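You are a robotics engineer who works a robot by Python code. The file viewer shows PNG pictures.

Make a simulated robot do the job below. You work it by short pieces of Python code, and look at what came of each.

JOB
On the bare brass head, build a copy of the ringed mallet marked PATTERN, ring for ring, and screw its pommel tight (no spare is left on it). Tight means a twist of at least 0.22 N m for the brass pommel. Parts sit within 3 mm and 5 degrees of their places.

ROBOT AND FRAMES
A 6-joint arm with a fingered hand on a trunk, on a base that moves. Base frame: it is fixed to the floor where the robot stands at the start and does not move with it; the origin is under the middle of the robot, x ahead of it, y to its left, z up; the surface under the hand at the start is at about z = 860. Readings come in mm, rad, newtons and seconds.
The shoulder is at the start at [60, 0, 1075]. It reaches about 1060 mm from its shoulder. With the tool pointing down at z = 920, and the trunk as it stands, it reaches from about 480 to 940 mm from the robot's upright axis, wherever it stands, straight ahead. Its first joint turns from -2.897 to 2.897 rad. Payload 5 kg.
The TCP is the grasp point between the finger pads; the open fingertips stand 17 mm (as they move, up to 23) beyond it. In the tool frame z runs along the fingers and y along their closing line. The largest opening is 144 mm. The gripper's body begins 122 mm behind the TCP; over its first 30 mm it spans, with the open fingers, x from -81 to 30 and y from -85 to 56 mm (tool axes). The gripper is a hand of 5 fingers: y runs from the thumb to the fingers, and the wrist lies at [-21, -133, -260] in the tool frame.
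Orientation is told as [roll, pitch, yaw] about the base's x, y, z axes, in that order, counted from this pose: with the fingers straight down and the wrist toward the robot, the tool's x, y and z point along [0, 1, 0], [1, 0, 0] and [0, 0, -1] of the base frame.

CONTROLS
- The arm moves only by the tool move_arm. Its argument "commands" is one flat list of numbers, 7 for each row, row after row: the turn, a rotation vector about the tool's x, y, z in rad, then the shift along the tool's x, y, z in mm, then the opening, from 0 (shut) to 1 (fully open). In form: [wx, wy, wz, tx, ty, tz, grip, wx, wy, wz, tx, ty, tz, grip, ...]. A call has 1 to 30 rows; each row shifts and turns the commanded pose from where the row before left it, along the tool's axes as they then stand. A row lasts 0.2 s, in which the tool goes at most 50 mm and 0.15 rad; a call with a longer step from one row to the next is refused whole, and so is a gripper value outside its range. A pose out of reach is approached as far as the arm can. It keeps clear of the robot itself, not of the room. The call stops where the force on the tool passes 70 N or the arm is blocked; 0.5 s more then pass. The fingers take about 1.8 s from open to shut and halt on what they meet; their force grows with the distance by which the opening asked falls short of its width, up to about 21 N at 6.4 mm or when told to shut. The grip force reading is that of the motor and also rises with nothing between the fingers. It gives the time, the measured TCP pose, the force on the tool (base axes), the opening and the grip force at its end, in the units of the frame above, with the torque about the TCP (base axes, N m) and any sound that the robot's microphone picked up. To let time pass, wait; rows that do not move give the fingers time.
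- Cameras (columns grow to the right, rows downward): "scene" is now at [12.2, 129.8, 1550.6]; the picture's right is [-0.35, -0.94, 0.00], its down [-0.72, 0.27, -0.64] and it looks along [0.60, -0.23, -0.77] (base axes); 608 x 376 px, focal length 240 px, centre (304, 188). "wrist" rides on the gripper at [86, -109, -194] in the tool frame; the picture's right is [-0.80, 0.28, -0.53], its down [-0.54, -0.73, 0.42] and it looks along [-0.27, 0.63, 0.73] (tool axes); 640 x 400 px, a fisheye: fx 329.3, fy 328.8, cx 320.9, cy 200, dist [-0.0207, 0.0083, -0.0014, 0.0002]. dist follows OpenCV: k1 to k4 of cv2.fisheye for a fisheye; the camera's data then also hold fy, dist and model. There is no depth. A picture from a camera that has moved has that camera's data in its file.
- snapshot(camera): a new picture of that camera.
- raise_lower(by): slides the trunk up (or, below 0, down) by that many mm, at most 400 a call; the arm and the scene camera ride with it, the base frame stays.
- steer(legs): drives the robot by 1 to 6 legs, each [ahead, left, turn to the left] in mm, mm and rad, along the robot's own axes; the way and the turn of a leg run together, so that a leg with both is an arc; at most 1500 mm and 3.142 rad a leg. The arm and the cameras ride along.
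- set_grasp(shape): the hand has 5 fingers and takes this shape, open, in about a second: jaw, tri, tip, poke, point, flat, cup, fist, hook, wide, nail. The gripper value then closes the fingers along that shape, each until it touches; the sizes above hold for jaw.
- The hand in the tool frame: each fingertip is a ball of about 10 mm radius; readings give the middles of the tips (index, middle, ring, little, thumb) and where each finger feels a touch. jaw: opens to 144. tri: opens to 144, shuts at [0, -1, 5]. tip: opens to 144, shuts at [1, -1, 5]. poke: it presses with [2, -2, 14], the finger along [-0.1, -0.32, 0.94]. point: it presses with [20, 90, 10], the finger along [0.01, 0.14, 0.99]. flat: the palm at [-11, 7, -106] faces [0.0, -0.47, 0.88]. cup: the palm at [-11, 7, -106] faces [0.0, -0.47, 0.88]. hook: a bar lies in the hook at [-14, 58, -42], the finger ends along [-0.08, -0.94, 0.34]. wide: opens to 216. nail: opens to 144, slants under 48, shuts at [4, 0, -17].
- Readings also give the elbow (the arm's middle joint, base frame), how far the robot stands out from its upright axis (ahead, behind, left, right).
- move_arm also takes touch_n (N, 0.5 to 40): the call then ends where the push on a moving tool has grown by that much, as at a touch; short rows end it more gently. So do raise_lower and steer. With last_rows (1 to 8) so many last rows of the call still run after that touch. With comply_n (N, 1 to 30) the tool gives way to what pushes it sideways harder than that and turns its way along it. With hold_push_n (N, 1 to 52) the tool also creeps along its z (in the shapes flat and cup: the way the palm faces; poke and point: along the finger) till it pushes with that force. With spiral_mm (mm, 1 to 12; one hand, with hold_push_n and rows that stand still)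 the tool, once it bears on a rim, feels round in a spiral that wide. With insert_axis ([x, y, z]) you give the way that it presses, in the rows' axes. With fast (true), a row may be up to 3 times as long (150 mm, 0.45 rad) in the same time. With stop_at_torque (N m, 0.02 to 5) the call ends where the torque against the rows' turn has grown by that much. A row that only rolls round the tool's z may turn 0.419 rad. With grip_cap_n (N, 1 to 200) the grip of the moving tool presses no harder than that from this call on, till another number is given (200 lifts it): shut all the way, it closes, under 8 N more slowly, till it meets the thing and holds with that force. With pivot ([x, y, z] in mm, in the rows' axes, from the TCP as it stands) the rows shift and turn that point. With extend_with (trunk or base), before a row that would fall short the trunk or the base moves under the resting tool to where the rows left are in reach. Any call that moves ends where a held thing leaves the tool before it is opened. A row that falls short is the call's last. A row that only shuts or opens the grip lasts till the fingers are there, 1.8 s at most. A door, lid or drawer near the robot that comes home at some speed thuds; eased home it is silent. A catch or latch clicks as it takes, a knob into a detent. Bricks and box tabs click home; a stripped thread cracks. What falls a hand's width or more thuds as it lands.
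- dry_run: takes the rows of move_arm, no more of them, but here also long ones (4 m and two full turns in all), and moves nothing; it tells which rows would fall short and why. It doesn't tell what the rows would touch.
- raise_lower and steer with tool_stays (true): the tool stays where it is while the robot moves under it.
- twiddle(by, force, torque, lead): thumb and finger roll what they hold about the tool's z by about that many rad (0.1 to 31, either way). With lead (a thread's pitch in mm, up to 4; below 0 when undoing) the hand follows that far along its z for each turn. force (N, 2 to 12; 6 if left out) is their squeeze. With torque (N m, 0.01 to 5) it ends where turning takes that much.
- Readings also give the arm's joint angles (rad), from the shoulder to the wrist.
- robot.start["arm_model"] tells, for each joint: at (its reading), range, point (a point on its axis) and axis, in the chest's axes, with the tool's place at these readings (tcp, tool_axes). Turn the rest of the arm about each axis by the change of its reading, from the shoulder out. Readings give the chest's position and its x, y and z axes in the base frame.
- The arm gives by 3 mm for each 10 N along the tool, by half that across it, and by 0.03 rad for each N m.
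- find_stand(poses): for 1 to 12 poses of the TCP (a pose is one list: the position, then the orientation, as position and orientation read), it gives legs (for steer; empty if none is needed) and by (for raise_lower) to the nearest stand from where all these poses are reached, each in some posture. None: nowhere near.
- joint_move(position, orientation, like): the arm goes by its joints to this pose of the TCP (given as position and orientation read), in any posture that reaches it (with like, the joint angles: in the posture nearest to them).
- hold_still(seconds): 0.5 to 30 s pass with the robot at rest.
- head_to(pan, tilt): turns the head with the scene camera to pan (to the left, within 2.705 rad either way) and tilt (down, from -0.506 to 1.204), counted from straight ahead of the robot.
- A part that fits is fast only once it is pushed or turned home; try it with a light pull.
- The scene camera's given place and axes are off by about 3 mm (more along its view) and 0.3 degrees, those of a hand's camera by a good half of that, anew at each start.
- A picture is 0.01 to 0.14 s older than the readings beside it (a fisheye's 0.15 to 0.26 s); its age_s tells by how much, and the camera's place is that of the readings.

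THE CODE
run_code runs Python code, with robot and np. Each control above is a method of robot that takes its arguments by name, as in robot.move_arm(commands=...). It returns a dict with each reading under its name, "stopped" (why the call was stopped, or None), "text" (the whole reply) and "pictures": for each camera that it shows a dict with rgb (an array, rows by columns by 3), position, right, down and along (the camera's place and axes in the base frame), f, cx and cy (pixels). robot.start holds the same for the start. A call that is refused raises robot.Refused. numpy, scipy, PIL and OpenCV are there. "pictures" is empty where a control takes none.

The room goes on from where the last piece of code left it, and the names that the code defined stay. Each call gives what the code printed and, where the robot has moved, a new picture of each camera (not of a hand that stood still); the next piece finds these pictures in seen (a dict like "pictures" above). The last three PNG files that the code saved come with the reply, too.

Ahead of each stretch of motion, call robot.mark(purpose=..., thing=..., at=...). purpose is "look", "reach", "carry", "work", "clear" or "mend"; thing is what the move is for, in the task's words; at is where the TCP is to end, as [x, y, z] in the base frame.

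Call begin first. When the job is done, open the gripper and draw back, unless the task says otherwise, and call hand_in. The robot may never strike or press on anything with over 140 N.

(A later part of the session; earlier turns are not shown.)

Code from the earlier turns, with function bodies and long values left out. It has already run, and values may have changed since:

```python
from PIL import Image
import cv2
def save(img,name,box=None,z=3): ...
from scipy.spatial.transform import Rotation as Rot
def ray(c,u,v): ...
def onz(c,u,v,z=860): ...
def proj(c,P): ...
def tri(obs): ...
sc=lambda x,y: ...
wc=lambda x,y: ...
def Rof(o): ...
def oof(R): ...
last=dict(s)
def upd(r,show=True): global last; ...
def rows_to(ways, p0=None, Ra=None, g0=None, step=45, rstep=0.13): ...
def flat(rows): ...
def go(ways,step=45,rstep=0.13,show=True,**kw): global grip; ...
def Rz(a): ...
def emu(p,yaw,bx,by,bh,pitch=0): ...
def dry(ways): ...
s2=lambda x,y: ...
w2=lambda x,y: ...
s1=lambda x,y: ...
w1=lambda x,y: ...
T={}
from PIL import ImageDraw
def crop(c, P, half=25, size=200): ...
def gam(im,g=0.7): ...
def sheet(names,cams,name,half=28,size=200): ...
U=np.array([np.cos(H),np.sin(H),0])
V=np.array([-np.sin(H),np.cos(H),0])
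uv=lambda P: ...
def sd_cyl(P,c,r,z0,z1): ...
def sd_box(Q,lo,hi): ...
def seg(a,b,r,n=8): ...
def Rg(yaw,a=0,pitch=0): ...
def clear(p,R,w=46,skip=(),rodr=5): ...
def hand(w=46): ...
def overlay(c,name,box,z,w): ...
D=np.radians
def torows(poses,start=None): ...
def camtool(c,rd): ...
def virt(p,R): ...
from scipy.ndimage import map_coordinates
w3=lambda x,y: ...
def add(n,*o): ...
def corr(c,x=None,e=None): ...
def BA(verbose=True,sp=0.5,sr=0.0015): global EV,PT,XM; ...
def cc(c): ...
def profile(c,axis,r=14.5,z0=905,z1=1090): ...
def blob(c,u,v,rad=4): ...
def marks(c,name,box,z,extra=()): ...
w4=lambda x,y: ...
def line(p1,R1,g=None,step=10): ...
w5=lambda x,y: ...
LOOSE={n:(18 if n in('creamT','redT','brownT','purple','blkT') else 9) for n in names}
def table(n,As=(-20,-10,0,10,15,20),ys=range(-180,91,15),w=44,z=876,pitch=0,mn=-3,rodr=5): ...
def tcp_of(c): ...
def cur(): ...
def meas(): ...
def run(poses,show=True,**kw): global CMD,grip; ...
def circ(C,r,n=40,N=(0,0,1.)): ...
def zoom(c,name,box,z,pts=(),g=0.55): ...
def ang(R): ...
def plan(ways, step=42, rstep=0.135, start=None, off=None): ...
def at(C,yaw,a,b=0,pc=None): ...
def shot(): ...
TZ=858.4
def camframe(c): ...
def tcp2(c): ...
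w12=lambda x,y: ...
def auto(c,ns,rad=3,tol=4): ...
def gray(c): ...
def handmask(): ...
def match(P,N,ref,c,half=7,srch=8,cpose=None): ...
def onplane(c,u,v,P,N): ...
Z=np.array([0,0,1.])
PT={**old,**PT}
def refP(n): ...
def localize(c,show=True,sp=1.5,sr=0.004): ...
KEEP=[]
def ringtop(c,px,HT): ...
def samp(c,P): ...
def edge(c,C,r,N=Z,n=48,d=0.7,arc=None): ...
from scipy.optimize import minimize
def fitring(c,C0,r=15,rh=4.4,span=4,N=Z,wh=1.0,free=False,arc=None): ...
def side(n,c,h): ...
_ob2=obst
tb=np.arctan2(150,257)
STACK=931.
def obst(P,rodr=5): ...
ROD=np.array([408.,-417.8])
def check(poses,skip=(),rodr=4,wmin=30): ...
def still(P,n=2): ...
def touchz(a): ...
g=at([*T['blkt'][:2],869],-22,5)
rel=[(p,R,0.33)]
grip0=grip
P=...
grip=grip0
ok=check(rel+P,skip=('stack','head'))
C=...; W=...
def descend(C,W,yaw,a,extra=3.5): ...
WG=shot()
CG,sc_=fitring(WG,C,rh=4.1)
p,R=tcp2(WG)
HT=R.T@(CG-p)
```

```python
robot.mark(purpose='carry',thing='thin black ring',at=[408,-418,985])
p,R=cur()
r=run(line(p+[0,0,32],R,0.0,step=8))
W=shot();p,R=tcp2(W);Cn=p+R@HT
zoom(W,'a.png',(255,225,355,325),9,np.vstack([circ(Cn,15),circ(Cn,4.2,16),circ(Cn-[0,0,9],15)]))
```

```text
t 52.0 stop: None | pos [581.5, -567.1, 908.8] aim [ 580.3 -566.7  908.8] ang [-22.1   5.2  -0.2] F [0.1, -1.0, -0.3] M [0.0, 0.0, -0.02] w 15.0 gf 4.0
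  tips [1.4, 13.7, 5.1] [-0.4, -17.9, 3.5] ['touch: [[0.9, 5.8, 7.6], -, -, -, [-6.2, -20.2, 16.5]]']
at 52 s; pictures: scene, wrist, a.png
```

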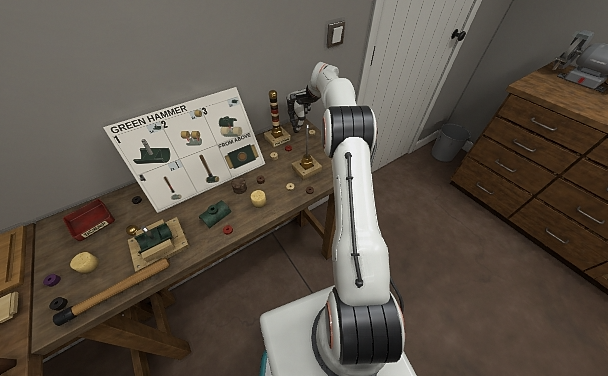

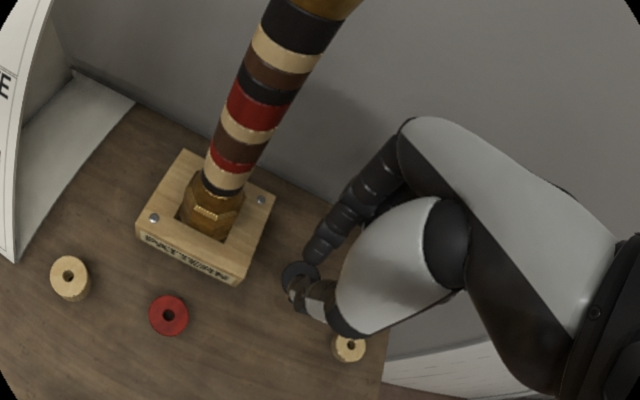

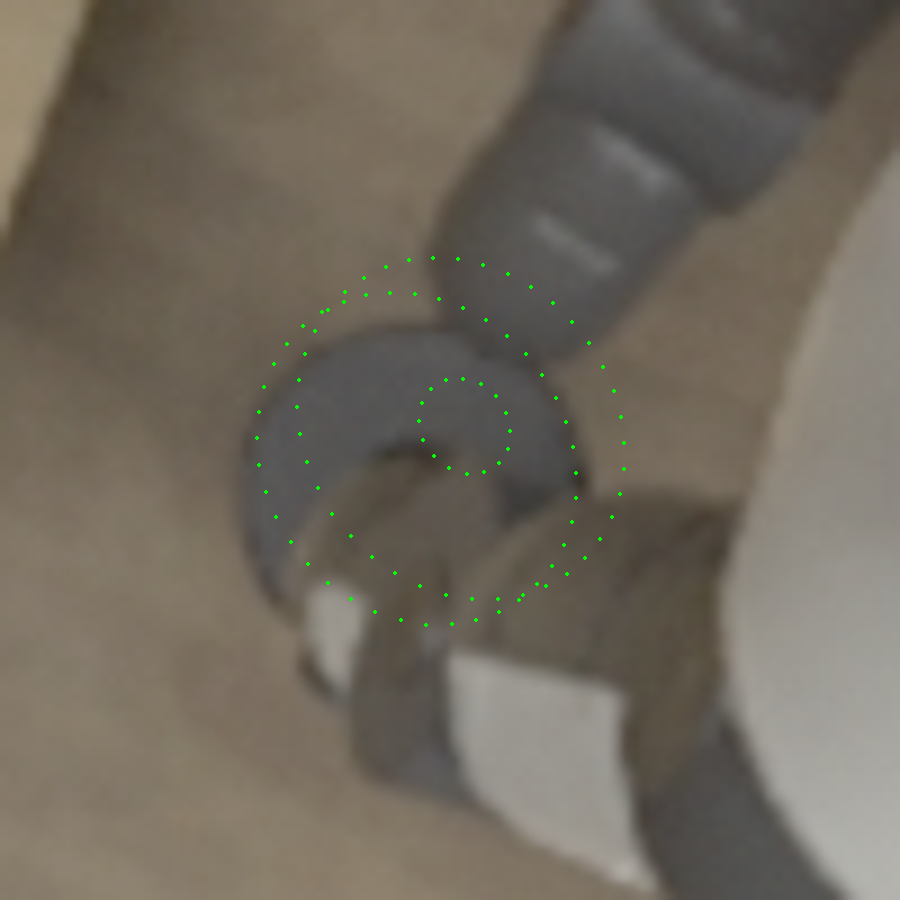

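```python
robot.mark(purpose='mend',thing='thin black ring',at=[580,-566,884])
p,R=cur()
r=run(line(p+[0,0,-25],R,0.0,step=6),touch_n=2.2)
p,R=cur()
r=run([(p,R,0.31)])
W=shot();zoom(W,'a.png',(255,225,355,325),9,np.vstack([circ(C,15),circ(C,4.2,16)]))
```

```text
t 53.5 stop: None | pos [582.5, -566.4, 883.5] aim [ 580.3 -566.7  883.8] ang [-22.1   5.3  -0. ] F [-0.2, -0.2, 1.1] M [-0.02, 0.01, 0.02] w 14.2 gf 3.9
  tips [1.4, 13.7, 5.1] [-0.7, -16.7, 4.1] ['touch: [[0.4, 7.2, 6.8], -, -, -, [-3.0, -16.5, 14.2]]']
t 55.2 stop: None | pos [582.5, -566.3, 883.1] aim [ 580.3 -566.7  883.8] ang [-22.1   5.3  -0. ] F [-0.4, -0.6, -0.5] M [0.03, -0.02, 0.02] w 44.2 gf 0.0
  tips [-0.7, 33.3, 6.0] [0.3, -34.3, 4.3] ['mean force: [0.29, -0.01, 0.38]']
at 55 s; pictures: scene, wrist, a.png
```

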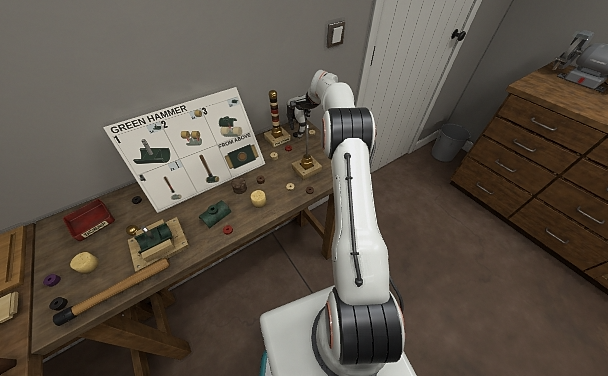

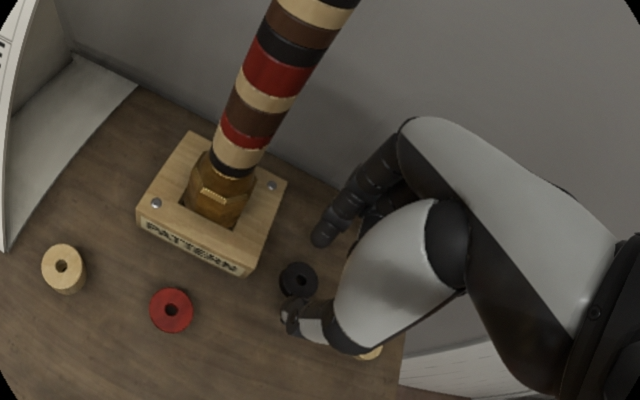

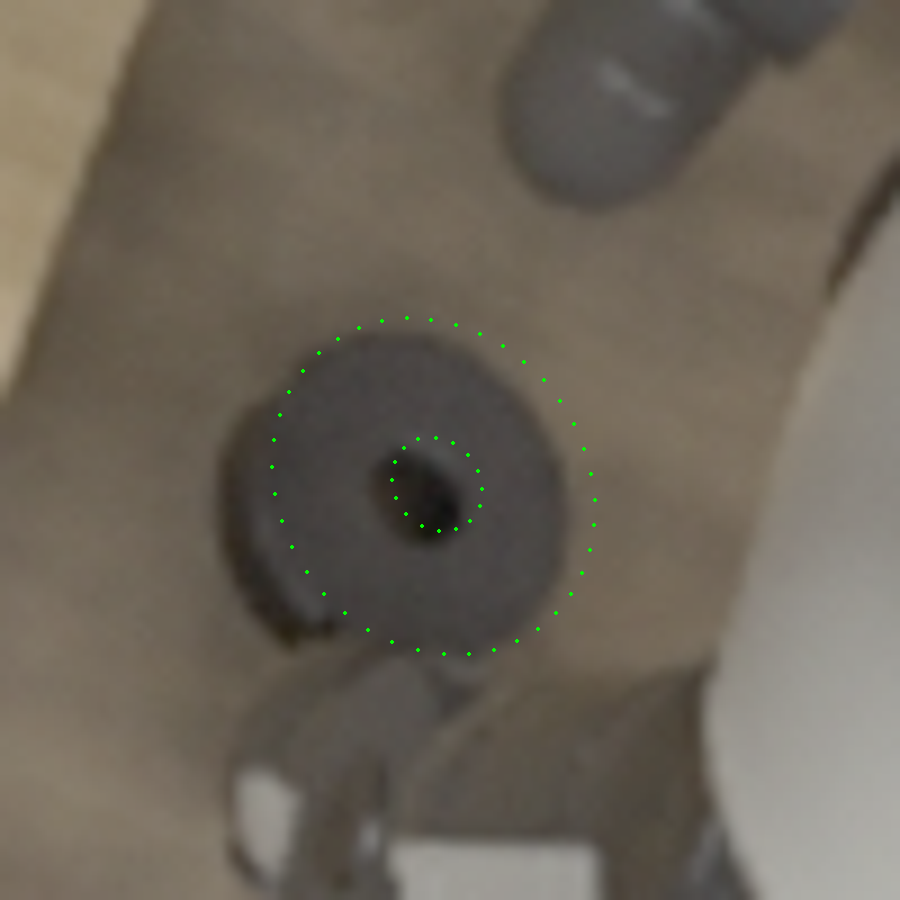

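```python
C,_=fitring(W,C,rh=4.1);print(C);T['blkt']=C.copy()
p,R=cur()
r=run([(p+[-5,2,12],Rg(D(-22),D(5)),0.31)],show=False)
r=upd(robot.set_grasp(shape='nail'),False);print(r['text']);grip=1.0
p,R=cur()
r=run([(p,R,0.29)])
print(r['fingertips'])
W=shot();zoom(W,'a.png',(245,185,405,365),6,np.vstack([circ(C,15),circ(C,4.2,16)]))
```

```text
[ 578.9 -563.2  867.4]
t: 57.3
position: [576.3, -565.4, 896.9]
orientation: [0.092, 0.0, -0.385]
force: [-0.2, -0.5, -0.1]
torque: [-0.02, 0.01, -0.02]
gripper_width: 135.1
gripper_force: 0.0
shape: nail
fingertips: [[0.0, 80.6, 4.0], [-12.7, -4.6, -66.1], [-35.4, -9.3, -77.9], [-50.9, -11.0, -87.6], [-0.3, -80.4, 3.2]]
joint angles: [0.319, 0.935, 0.0, 0.97, 0.304, 0.873, -0.993]
elbow: [176.6, -244.9, 1251.8]
trunk travel left (down, up): [-484.0, 106.0]
robot x, y, heading: [-70.1, 18.1, -0.555]
stands out: [952.0, 319.0, 319.0, 319.0]
chest position: [-70.4, 18.6, 1073.9]
chest axes: [[0.8497, -0.5273, -0.0018], [0.5273, 0.8497, 0.0002], [0.0014, -0.0012, 1.0]]
head pan, tilt: [-0.363, 0.876]
t 59.5 stop: None | pos [576.3, -565.4, 896.9] aim [ 575.3 -564.7  895.8] ang [-22.1   5.3  -0. ] F [-0.6, 1.0, 0.2] M [-0.02, -0.01, 0.01] w 42.2 gf 0.0
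  tips [2.1, 32.1, -15.7] [2.5, -32.4, -17.3] ['mean force: [0.24, -0.11, -0.07]']
[[2.1, 32.1, -15.7], [-12.7, -4.6, -66.1], [-35.4, -9.3, -77.9], [-50.9, -11.0, -87.6], [2.5, -32.4, -17.3]]
at 60 s; pictures: scene, wrist, a.png
```

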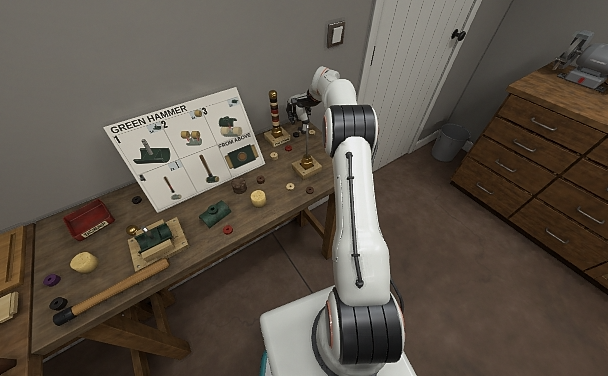

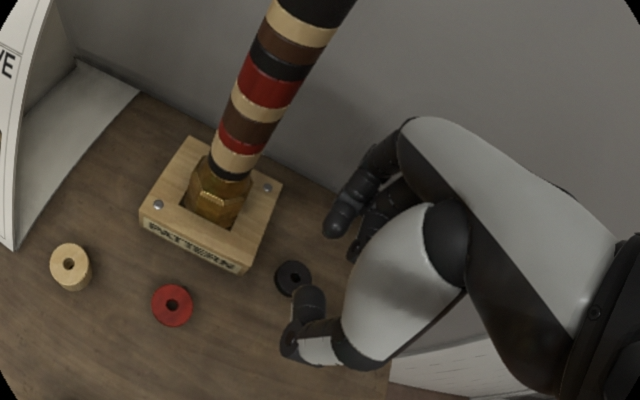

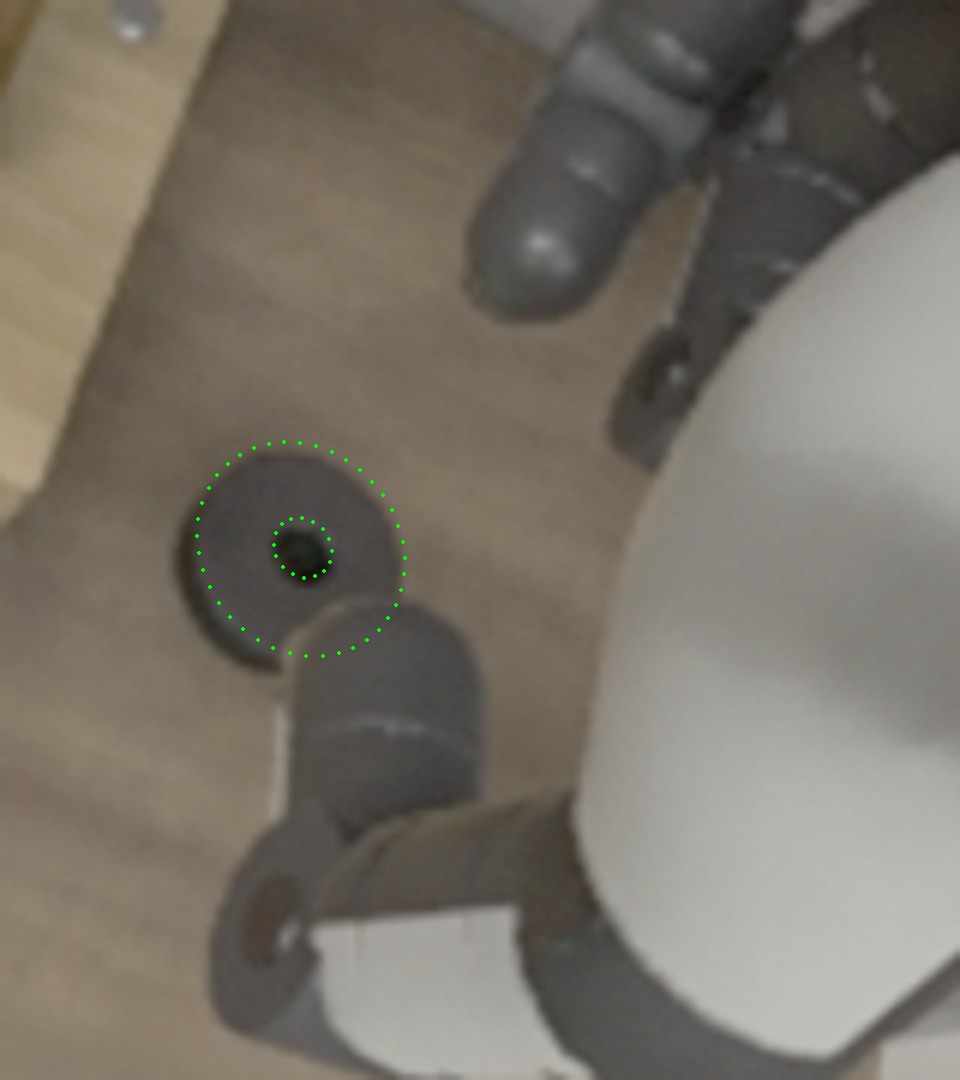

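```python
hand_tip=hand
def hand_nail(w=42):
    h=w/2+11;L=[]
    L+=seg([2,h,-16],[4,h+20,-24],10)+seg([4,h+20,-24],[7,h*0.7+48,-50],11)+seg([7,h*0.7+48,-50],[10,42,-92],13)
    L+=seg([2,-h,-17],[3,-h-26,-28],10)+seg([3,-h-26,-28],[4,-h*0.6-44,-62],13)+seg([4,-h*0.6-44,-62],[10,-55,-110],21)
    return np.vstack([np.array(L,float),hand_tip(w)[48:]])
hand=hand_nail;PC=np.array([2.3,0,-16.5])
def touchz(a): return TZ-16.5*np.cos(D(a))+10.5+8.5*abs(np.sin(D(a)))
EV[id(W)]=np.zeros(6);KEEP.append(W);C,_=fitring(W,C,rh=4.1);print(C)
P=descend(C,W,-22,5,extra=4);check(P,skip=('_blkt',),wmin=42)
r=run(P,touch_n=3)
W=shot();print(tcp_of(W)[0]);zoom(W,'a.png',(245,185,405,365),6,np.vstack([circ(C,15),circ(C,4.2,16)]))
```

```text
[ 577.6 -562.8  867.4]
8 rows 28wall 28wall 28wall 28wall 28wall 28wall 28wall 24_cre | every row is in reach
t 62.1 stop: stopped in row 8: the force on the tool changed by as much as was asked; the commanded pose now lies on the row's line, as far along as the tool got | pos [577.5, -563.1, 854.6] aim [ 575.9 -562.9  848.4] ang [-22.1   5.3  -0. ] F [-0.7, 1.0, 1.3] M [0.0, 0.0, -0.02] w 42.3 gf 0.1
  tips [2.4, 31.0, -16.7] [2.5, -32.4, -17.3] ['touch: [[5.9, 26.0, -4.9], -, -, -, [-2.7, -24.3, -5.8]]', "stopped in row 8: the force on the tool changed by as much as was asked; the commanded pose now lies on the row's line, as far along as the tool got"]
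[ 578.1 -561.5  853.4]
at 62 s; pictures: scene, wrist, a.png
```

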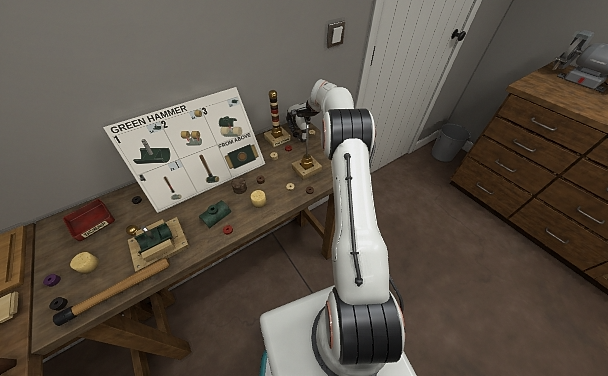

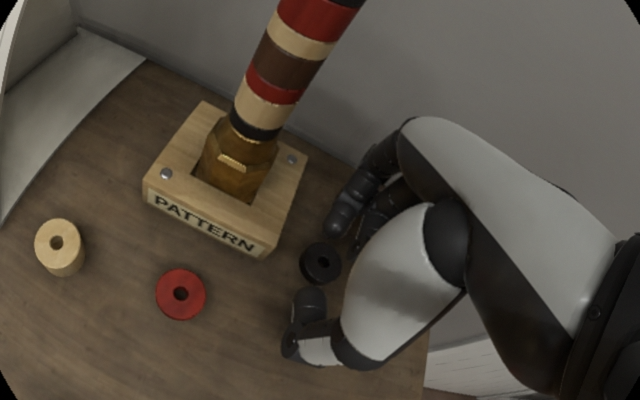

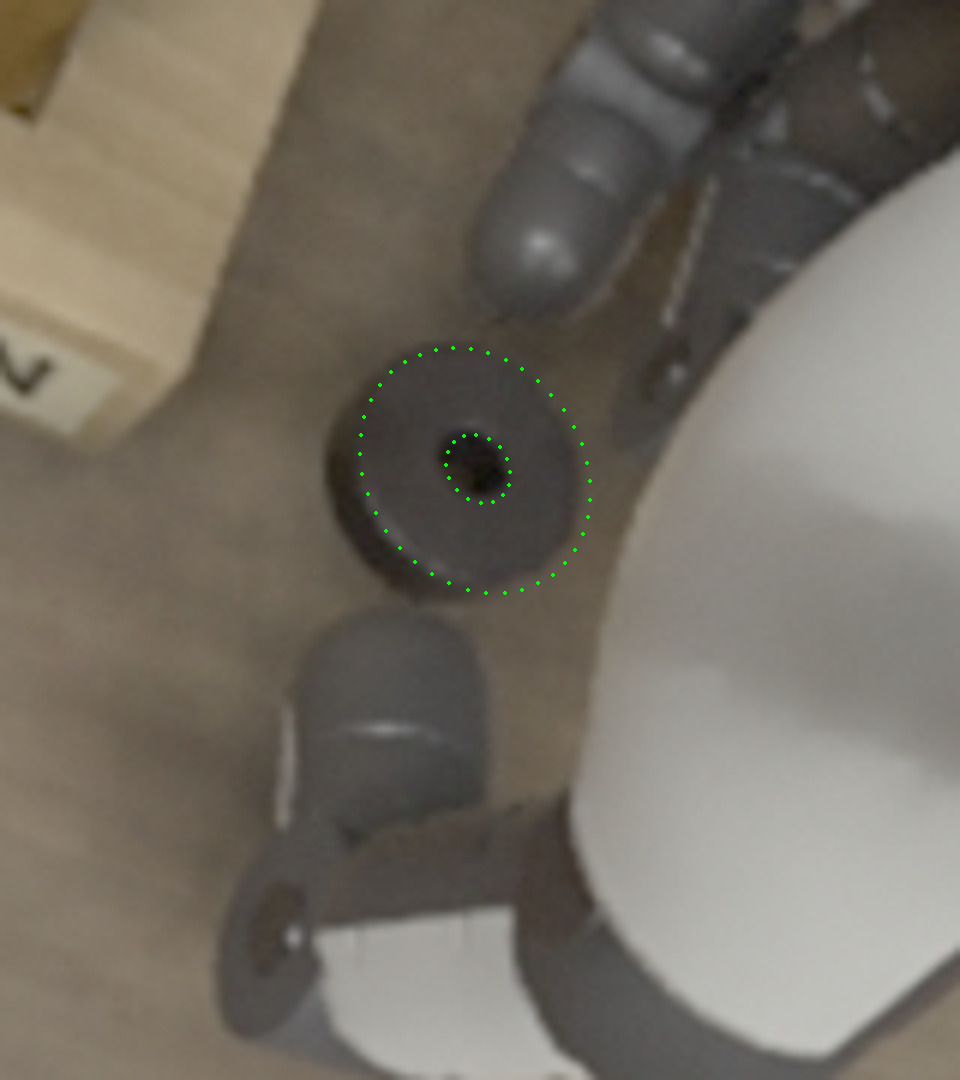

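```python
p,R=cur()
r=run([(p,R,0.0)],grip_cap_n=5,hold_push_n=3)
WG=shot();EV[id(WG)]=np.zeros(6);KEEP.append(WG)
CG,sc_=fitring(WG,C,rh=4.1);p,R=tcp2(WG);HT=R.T@(CG-p);print(CG,p,HT)
zoom(WG,'a.png',(270,210,380,320),9,np.vstack([circ(CG,15),circ(CG,4.2,16),circ(CG-[0,0,9],15)]))
```

```text
t 63.8 stop: None | pos [575.5, -562.6, 853.5] aim [ 575.9 -562.9  854.6] ang [-22.1   5.3  -0.1] F [-0.4, -0.1, 2.5] M [0.02, 0.0, 0.01] w 23.3 gf 4.6
  tips [4.4, 20.5, -15.7] [3.3, -25.1, -17.4] ['touch: [[3.9, 13.0, -14.4], -, -, -, [3.6, -16.5, -16.7]]']
[ 575.  -562.8  867.4] [ 576.3 -562.8  853.2] [  0.8  -1.3 -14.2]
at 64 s; pictures: scene, wrist, a.png
```

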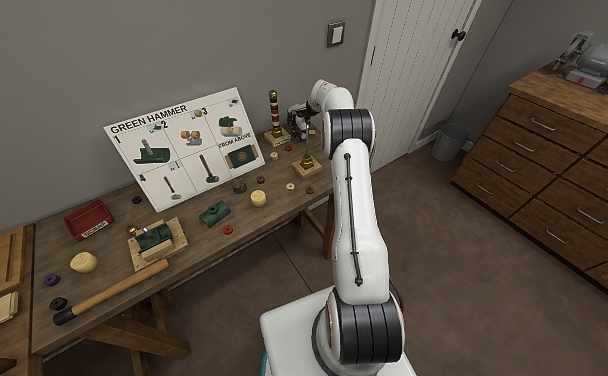

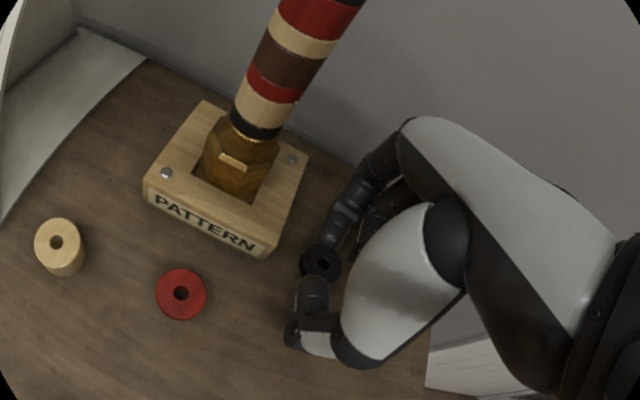

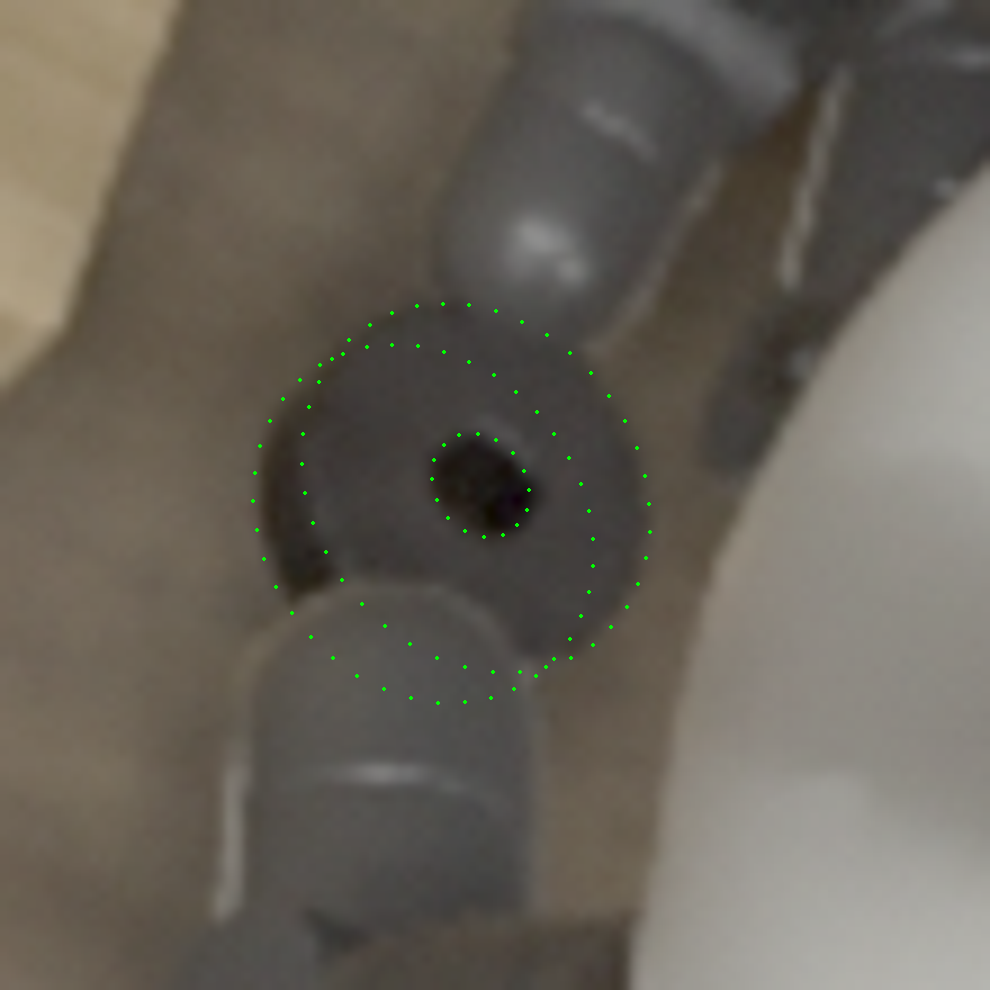

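```python
robot.mark(purpose='carry',thing='thin black ring',at=[408,-418,985])
p,R=cur()
r=run(line(p+[0,0,32],Rg(D(-22),D(5)),0.0,step=8))
W=shot();p,R=tcp2(W);Cn=p+R@HT
zoom(W,'a.png',(270,210,380,320),9,np.vstack([circ(Cn,15),circ(Cn,4.2,16),circ(Cn-[0,0,9],15)]))
```

```text
t 65.1 stop: None | pos [576.6, -561.6, 885.7] aim [ 575.5 -562.6  885.5] ang [-22.1   4.6   0.1] F [0.2, -0.7, 0.0] M [0.05, -0.03, 0.0] w 22.7 gf 4.7
  tips [4.4, 20.5, -15.7] [3.3, -25.1, -17.4] ['touch: [[2.7, 11.9, -16.6], -, -, -, [4.2, -15.9, -15.4]]']
at 65 s; pictures: scene, wrist, a.png
```

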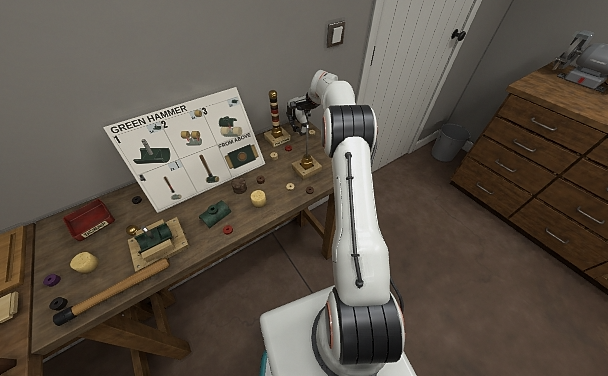

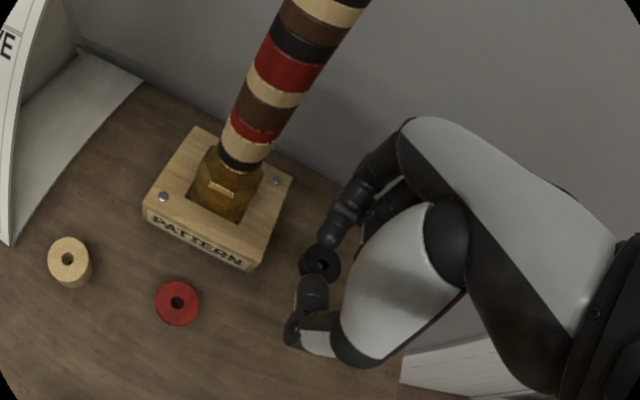

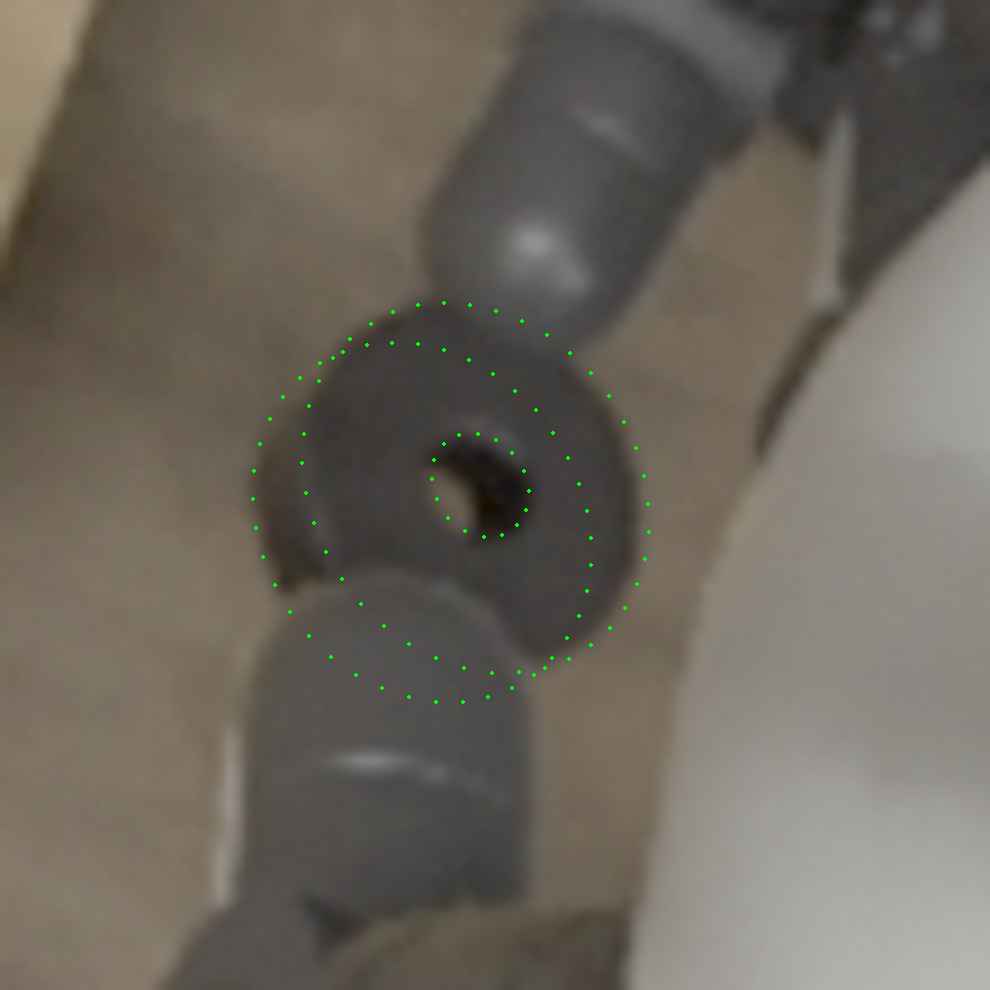

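```python
from scipy.spatial import ConvexHull
def hullpts(c,M,h,dr=0,N=Z):
    N=np.array(N);P=np.vstack([circ(M+N*s_*(h/2-0.4),14.7+dr,72,N) for s_ in(1,-1)]);q=proj(cc(c),P);q=q[ConvexHull(q).vertices]
    q=np.vstack([q,q[:1]]);L=np.r_[0,np.cumsum(np.linalg.norm(np.diff(q,axis=0),axis=1))];t=np.linspace(0,L[-1],120,endpoint=False)
    Q=np.c_[np.interp(t,L,q[:,0]),np.interp(t,L,q[:,1])];d=np.roll(Q,-1,0)-np.roll(Q,1,0);n=np.c_[d[:,1],-d[:,0]];return Q,n/np.linalg.norm(n,axis=1)[:,None]
def fingermask(c):
    p,R=tcp2(c);m=np.zeros((400,640),np.uint8);ft=np.array(last['fingertips'])
    for i,sg in((0,1),(4,-1)):
        for t in np.linspace(0,1,6):
            P=p+R@(ft[i]+t*np.array([0,sg*22,-9]));q=proj(cc(c),P)[0];cv2.circle(m,(int(round(q[0])),int(round(q[1]))),int(round(329*12/np.linalg.norm(P-c['position']))),1,-1)
    cv2.fillPoly(m,[np.array([(346,270),(362,240),(400,200),(450,300),(340,370),(339,310)])],1)
    return m
def fitsil(c,M0,h,span=3,mask=True,name=None,N=Z):
    im=c.setdefault('_s',np.sqrt(c['rgb'].astype(float)));m=fingermask(c) if mask else np.zeros((400,640))
    S=lambda q:np.stack([map_coordinates(im[...,k],[q[:,1],q[:,0]],order=1,mode='nearest') for k in range(3)],1)
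    Q0,n0=hullpts(c,M0,h,0,N);ok=m[Q0[:,1].round().astype(int).clip(0,399),Q0[:,0].round().astype(int).clip(0,639)]==0
    J=np.array([proj(cc(c),M0+d)[0]-proj(cc(c),M0)[0] for d in np.eye(3)[:2]]).T
    def sc_(x):
        Q=(Q0+J@x[:2]+n0*x[2])[ok];n=n0[ok];return -np.sqrt(np.linalg.norm(S(Q+0.8*n)-S(Q-0.8*n),axis=1)+0.05).mean()
    G=[np.array([x,y,0]) for x in np.arange(-span,span+.1,.5) for y in np.arange(-span,span+.1,.5)];x=min(G,key=sc_)
    so=minimize(sc_,x,method='Nelder-Mead',options=dict(initial_simplex=x+np.vstack([np.zeros(3),np.eye(3)*.3]),xatol=.01,fatol=1e-5));x=so.x
    M=M0+[x[0],x[1],0]
    if name:
        q=proj(cc(c),M)[0];box=(int(q[0])-40,int(q[1])-40,int(q[0])+40,int(q[1])+40);z=10
        I=Image.fromarray(gam(c['rgb'],0.55)).crop(box).resize((800,800),Image.BICUBIC);d=ImageDraw.Draw(I)
        for pts,col in(((Q0+J@x[:2]+n0*x[2])[ok][::2],(0,255,0)),(proj(cc(c),circ(M+np.array(N)*h/2,4.3,16,N)),(0,255,255))):
            for u,v in pts: X=(u+.5-box[0])*z;Y=(v+.5-box[1])*z;d.ellipse([X-1.5,Y-1.5,X+1.5,Y+1.5],fill=col)
        I.save(name)
    return M,round(x[2],2),round(-so.fun,2)
EV[id(W)]=np.zeros(6);KEEP.append(W)
hR=9;HMID=HT+np.array([-np.sin(D(5)),0,np.cos(D(5))])*4.5
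p,R=tcp2(W);M,dr,q_=fitsil(W,p+R@HMID,hR);HMID=R.T@(M-p);print(HMID,dr,q_)
AX=np.array([407.8,-417.9]);TIPZ=1073.8
def over(yaw,a,h,gap=5): return np.r_[AX,TIPZ+gap+h/2]-Rg(D(yaw),D(a))@HMID
LOOSE.pop('blkt');e=over(-38,5,hR)
P=plan([(545,-555,975,-24,5,0,0),(450,-470,1092,-34,5,0,0),(e[0]+5,e[1]-5,e[2]+9,-38,5,0,0),(*e,-38,5,0,0)],step=38)
if check(P):
    r=run(still(P,2));W=shot();localize(W)
    p,R=tcp2(W);M,dr,q_=fitsil(W,p+R@HMID,hR,name='a.png');print(M,dr,q_,'need',AX-M[:2],'gap',M[2]-hR/2-TIPZ)
```

```text
[ 0.6 -1.3 -9.7] -0.05 1.63
10 rows 36wall 46wall 60wall 60pat 59pat 58rod 42rod 30rod 18rod 15rod | every row is in reach
t 67.7 stop: None | pos [410.1, -417.2, 1071.3] aim [ 409.  -418.5 1073.6] ang [-37.7   4.8  -0.1] F [0.0, -0.4, -0.5] M [0.02, 0.01, -0.01] w 22.7 gf 5.5
  tips [4.4, 20.5, -15.7] [4.1, -24.7, -17.7] ['mean force: [-0.44, 0.25, -0.71]', 'touch: [[2.8, 12.7, -16.4], -, -, -, [4.1, -15.9, -16.6]]']
loc n 37 e [ 0.5  1.9 -0.7] [-0.15, 0.03, 0.08] med px 0.07379172349604346 sd [0.5 0.4 0.4] tcp [ 411.1 -417.3 1071.6] [-37.65, 4.89, -0.17]
[ 410.  -416.7 1081.2] -0.15 1.96 need [-2.2 -1.2] gap 2.934001244627325
at 68 s; pictures: scene, wrist, a.png
```

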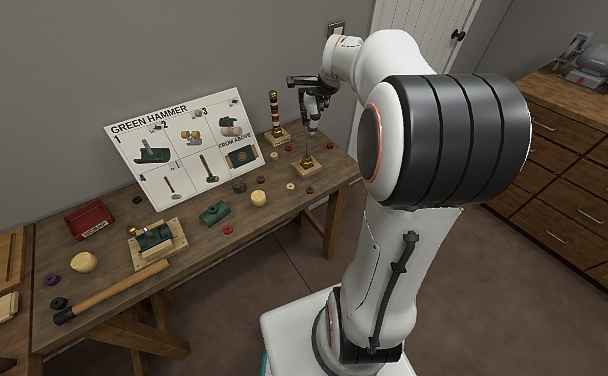

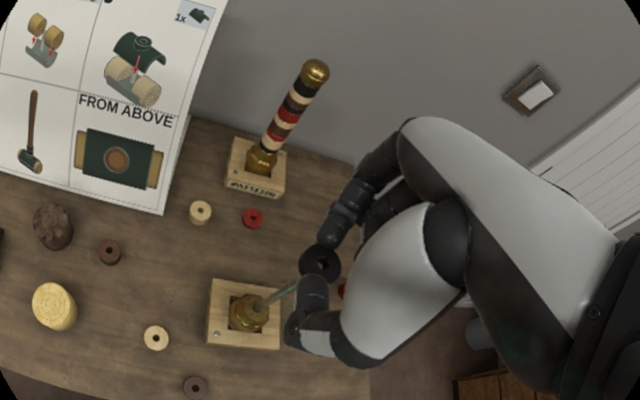

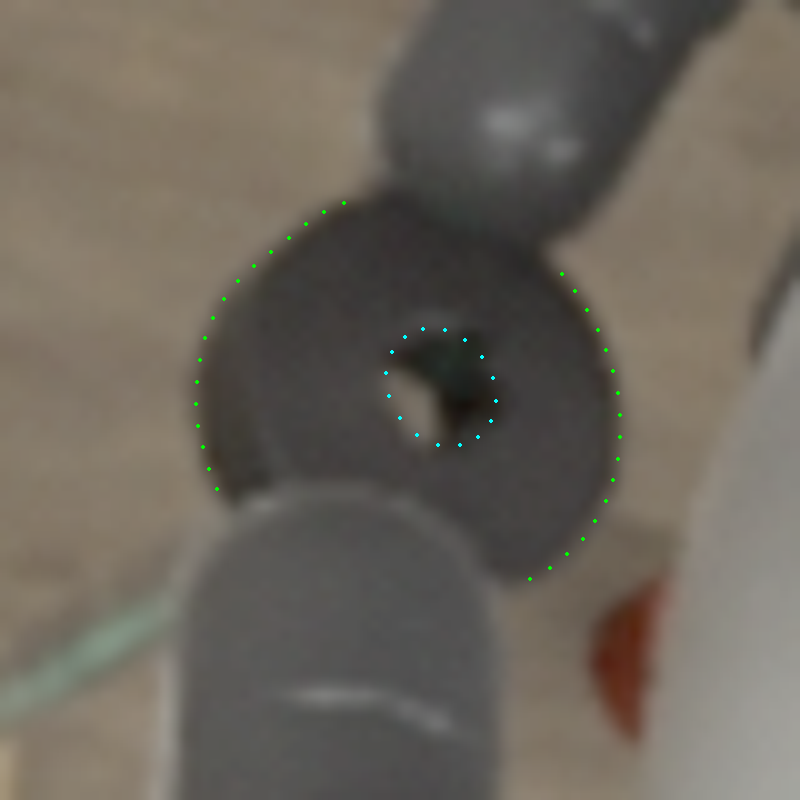

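```python
def thread(need,gap,depth=24,tn=2.5):
    p,R=cur();q=p+[need[0],need[1],0]
    ks=[0,0.3*gap,gap,gap+2,gap+6,gap+10,gap+13,gap+16]+list(np.arange(gap+20,gap+depth+1,5.))
    return run([(q+[0,0,-k],R,0) for k in ks],touch_n=tn)
def look(h,name='a.png'):
    global W,M
    W=shot();localize(W);p,R=tcp2(W);M,dr,q_=fitsil(W,p+R@HMID,h,name=name)
    print(M,dr,q_,'need',AX-M[:2],'gap',round(M[2]-h/2-TIPZ,1),'in hand',R.T@(M-p));return AX-M[:2],M[2]-h/2-TIPZ
r=thread(AX-M[:2],2.9,depth=25)
need,gap=look(hR)
```

```text
t 70.1 stop: None | pos [408.2, -419.3, 1044.5] aim [ 406.8 -419.7 1045.7] ang [-38.2   4.8   0.1] F [0.7, -0.4, 1.0] M [-0.02, 0.01, 0.0] w 22.7 gf 5.2
  tips [4.4, 20.5, -15.7] [4.1, -24.7, -17.7] ['touch: [[3.2, 12.8, -16.0], -, -, -, [3.9, -15.3, -15.6]]']
loc n 34 e [0.9 1.8 1.8] [-0.11, 0.11, 0.1] med px 0.07456952759372726 sd [0.6 0.3 0.4] tcp [ 409.1 -417.9 1046.4] [-38.01, 4.87, 0.14]
[ 408.  -417.6 1056.1] -0.08 1.96 need [-0.2 -0.3] gap -22.2 in hand [ 0.4 -1.  -9.7]
at 70 s; pictures: scene, wrist, a.png
```

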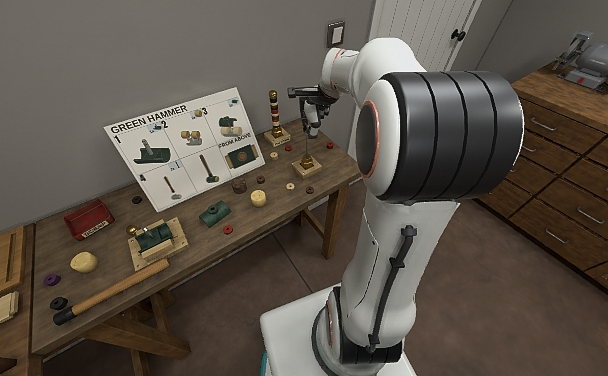

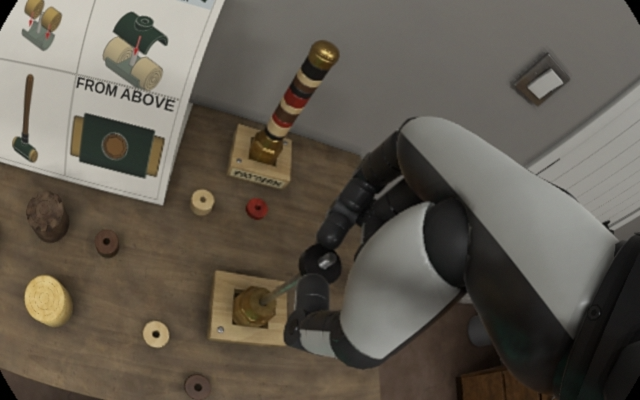

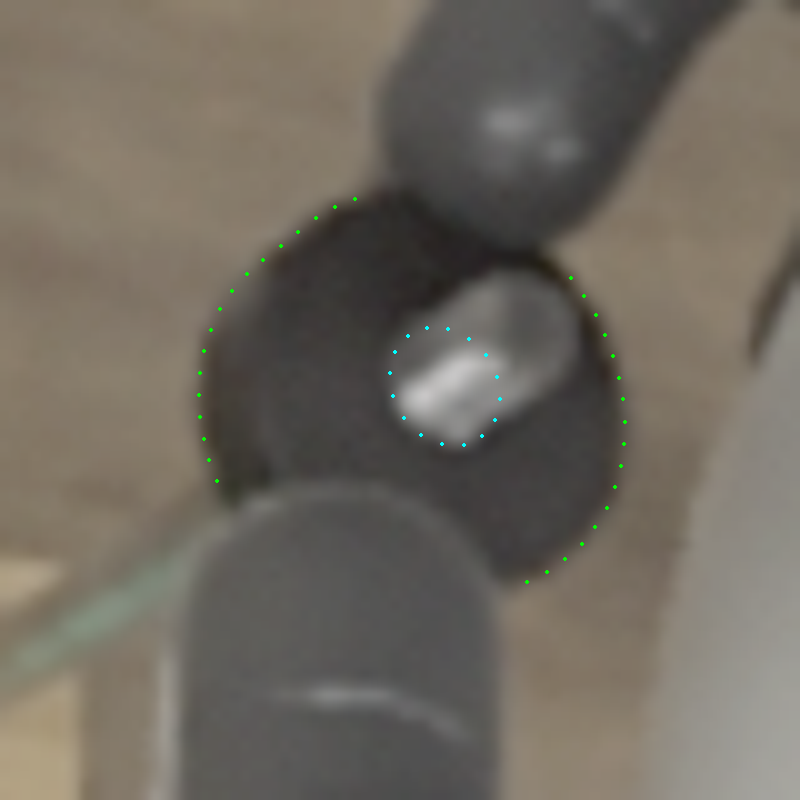

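```python
Hd=hand(23)
for a in (5,10,15,20,24):
    up=np.array([np.sin(D(a)),0,-np.cos(D(a))]);o=np.array([2,-1,-16.])
    print(a,[(h,round((np.linalg.norm(Hd[:,:3]-(o+up*h),axis=1)-Hd[:,3]).min()-4)) for h in (30,40,50,60,70,80,90,100,110,120,140)])
def slide(dist,a0,a1,yaw,k0=25,k1=55,step=10):
    p,R=cur();ft=np.array(last['fingertips']);pv=(ft[0]+ft[4])/2;c=p+R@pv;n=int(np.ceil(dist/step));out=[]
    for k in np.linspace(0,dist,n+1)[1:]:
        t=np.clip((k-k0)/(k1-k0),0,1);Q=Rg(D(yaw),D(a0+(a1-a0)*t));out.append((c-[0,0,k]-Q@pv,Q,0.0))
    return out
P=slide(122,5,21,-38,20,62);check(P,skip=('stack','rod'),wmin=23)
r=run(P,touch_n=4)
need,gap=look(hR)
```

```text
5 [(30, 6), (40, 5), (50, 7), (60, 12), (70, 10), (80, 2), (90, -5), (100, -13), (110, -15), (120, -13), (140, 2)]
10 [(30, 8), (40, 9), (50, 11), (60, 16), (70, 13), (80, 5), (90, 0), (100, -6), (110, -6), (120, -4), (140, 8)]
15 [(30, 11), (40, 12), (50, 15), (60, 20), (70, 16), (80, 10), (90, 6), (100, 3), (110, 3), (120, 6), (140, 16)]
20 [(30, 13), (40, 15), (50, 19), (60, 24), (70, 20), (80, 15), (90, 13), (100, 11), (110, 12), (120, 16), (140, 25)]
24 [(30, 15), (40, 18), (50, 22), (60, 27), (70, 24), (80, 20), (90, 18), (100, 18), (110, 20), (120, 23), (140, 33)]
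13 rows 125head 116head 107head 97head 88head 78head 69head 59head 50head 40head 31head 22head 12head | every row is in reach
t 75.3 stop: None | pos [410.9, -416.6, 924.5] aim [ 409.8 -415.9  923.6] ang [-38.   20.8   0.2] F [1.1, -1.5, 3.5] M [-0.01, -0.01, -0.02] w 23.1 gf 4.9
  tips [4.9, 20.5, -16.7] [2.8, -25.6, -18.0] ['touch: [[1.2, 11.8, -15.2], -, -, -, [4.6, -15.4, -17.0]]']
loc n 25 e [0.5 0.5 2.7] [-0.07, 0.08, 0.05] med px 0.1358911167539283 sd [0.4 0.4 0.6] tcp [ 411.7 -415.   927. ] [-37.98, 20.7, 0.23]
[ 408.7 -417.5  936.2] -0.06 1.83 need [-0.9 -0.4] gap -142.1 in hand [ -0.3  -0.9 -10. ]
at 75 s; pictures: scene, wrist, a.png
```

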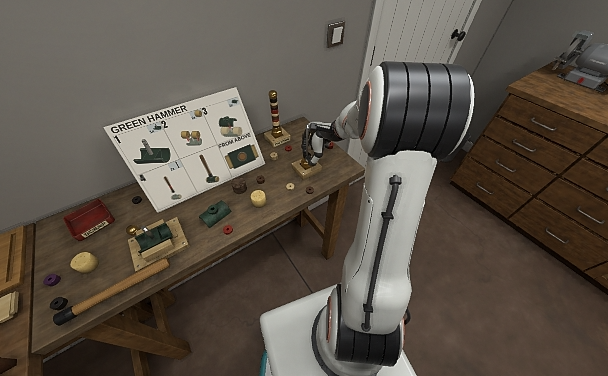

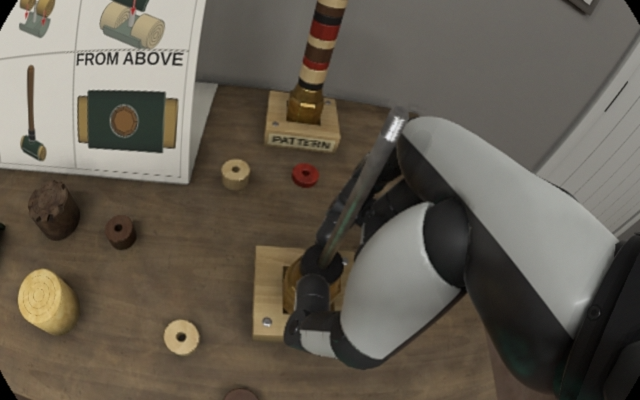

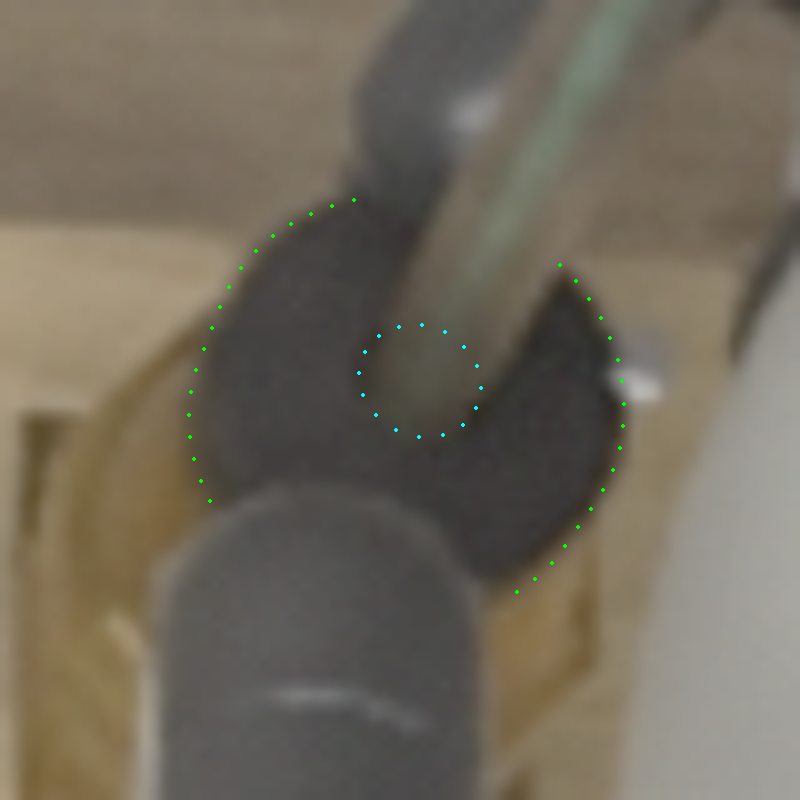

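```python
STACK=940.
def table(n,As=(0,10,20),ys=range(-180,91,15),w=42,zc=870.5,mn=2,hold=()):
    for a in As:
        L=[]
        for y in ys:
            p=at([T[n][0],T[n][1],zc],y,a);L.append((y,)+clear(p,Rg(D(y),D(a)),w,skip=('_'+n,)+tuple('_'+k for k in hold),rodr=4))
        print(n,a,' '.join('%d:%d%s'%(y,c,k[:4]) for y,c,k in L if c>mn))
T['creamT'][:2]=[556.6,-390.1]
table('creamT',As=(-10,-5,0,5,10,15,20),ys=range(-120,41,10),zc=873,mn=-2)
table('redt',As=(0,5,10),hold=('creamT',));table('redB',As=(5,),ys=range(-90,46,15))
table('brownT',As=(10,20),ys=range(-90,46,15),zc=873)
```

```text
creamT -10 -80:0pblo -30:3pblo -20:5pblo -10:8boar 0:1boar
creamT -5 -80:2pblo -30:3pblo -20:2pblo -10:7pblo
creamT 0 -80:4pblo -30:2pblo -20:0pblo
creamT 5 -80:5boar -30:1pblo
creamT 10 -90:-1boar -80:6boar -70:0pblo
creamT 15 -90:-1boar -80:6boar -70:2pblo
creamT 20 -90:0boar -80:6boar -70:3pblo
redt 0 -120:9boar -90:10boar
redt 5 -120:6boar -90:13pblo
redt 10 -120:6boar -105:17boar -90:13pblo
redB 5 -90:35y2 -75:40y2 -60:52y2 -45:49y2 -30:39y2 -15:37y2 0:44y2 15:48y2 30:55y2 45:57crad
brownT 10 -75:4y2 -30:8y2 -15:8boar 0:10boar 15:17boar 30:4rod
brownT 20 -90:4bb -30:10boar -15:7boar 0:8boar
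at 75 s; pictures: none, as the robot has not moved
```

```python
print([uv(onz(cc(W),*p,886)) for p in [(269,91),(337,96),(339,141),(265,135)]],uv(onz(cc(W),189,182,859)),uv(onz(cc(W),217,84,859)))
PAT=(PT['pscrew']+PT['rodbase']-PT['screw'])[:2];print(uv(np.r_[PAT,0]))
_ob3=obst
def obst(P,rodr=5):
    o=_ob3(P,rodr);Q=np.stack([P@U,P@V,P[:,2]],1);o['pblock']=sd_box(Q,[707,-312,850],[786,-222,887]);return o
table('creamT',As=(0,5,10,15,20),ys=range(-100,21,10),zc=874,mn=0)
```

```text
[array([ 785.2, -221.5,  886. ]), array([ 796.1, -315.1,  886. ]), array([ 703.2, -309.7,  886. ]), array([ 697.9, -222.9,  886. ])] [ 641.6 -145.1  859. ] [ 828.4 -143.6  859. ]
[ 747.2 -266.4    0. ]
creamT 0 -80:5boar -70:6pblo -30:7pblo -20:10rod
creamT 5 -80:6boar -70:8pblo -60:1pblo -30:6pblo
creamT 10 -80:6boar -70:9pblo -60:2pblo 0:1rod
creamT 15 -80:6boar -70:10pblo -60:3pblo 0:2pblo
creamT 20 -80:7boar -70:11pblo -60:4pblo -10:3pblo
at 75 s; pictures: none, as the robot has not moved
```

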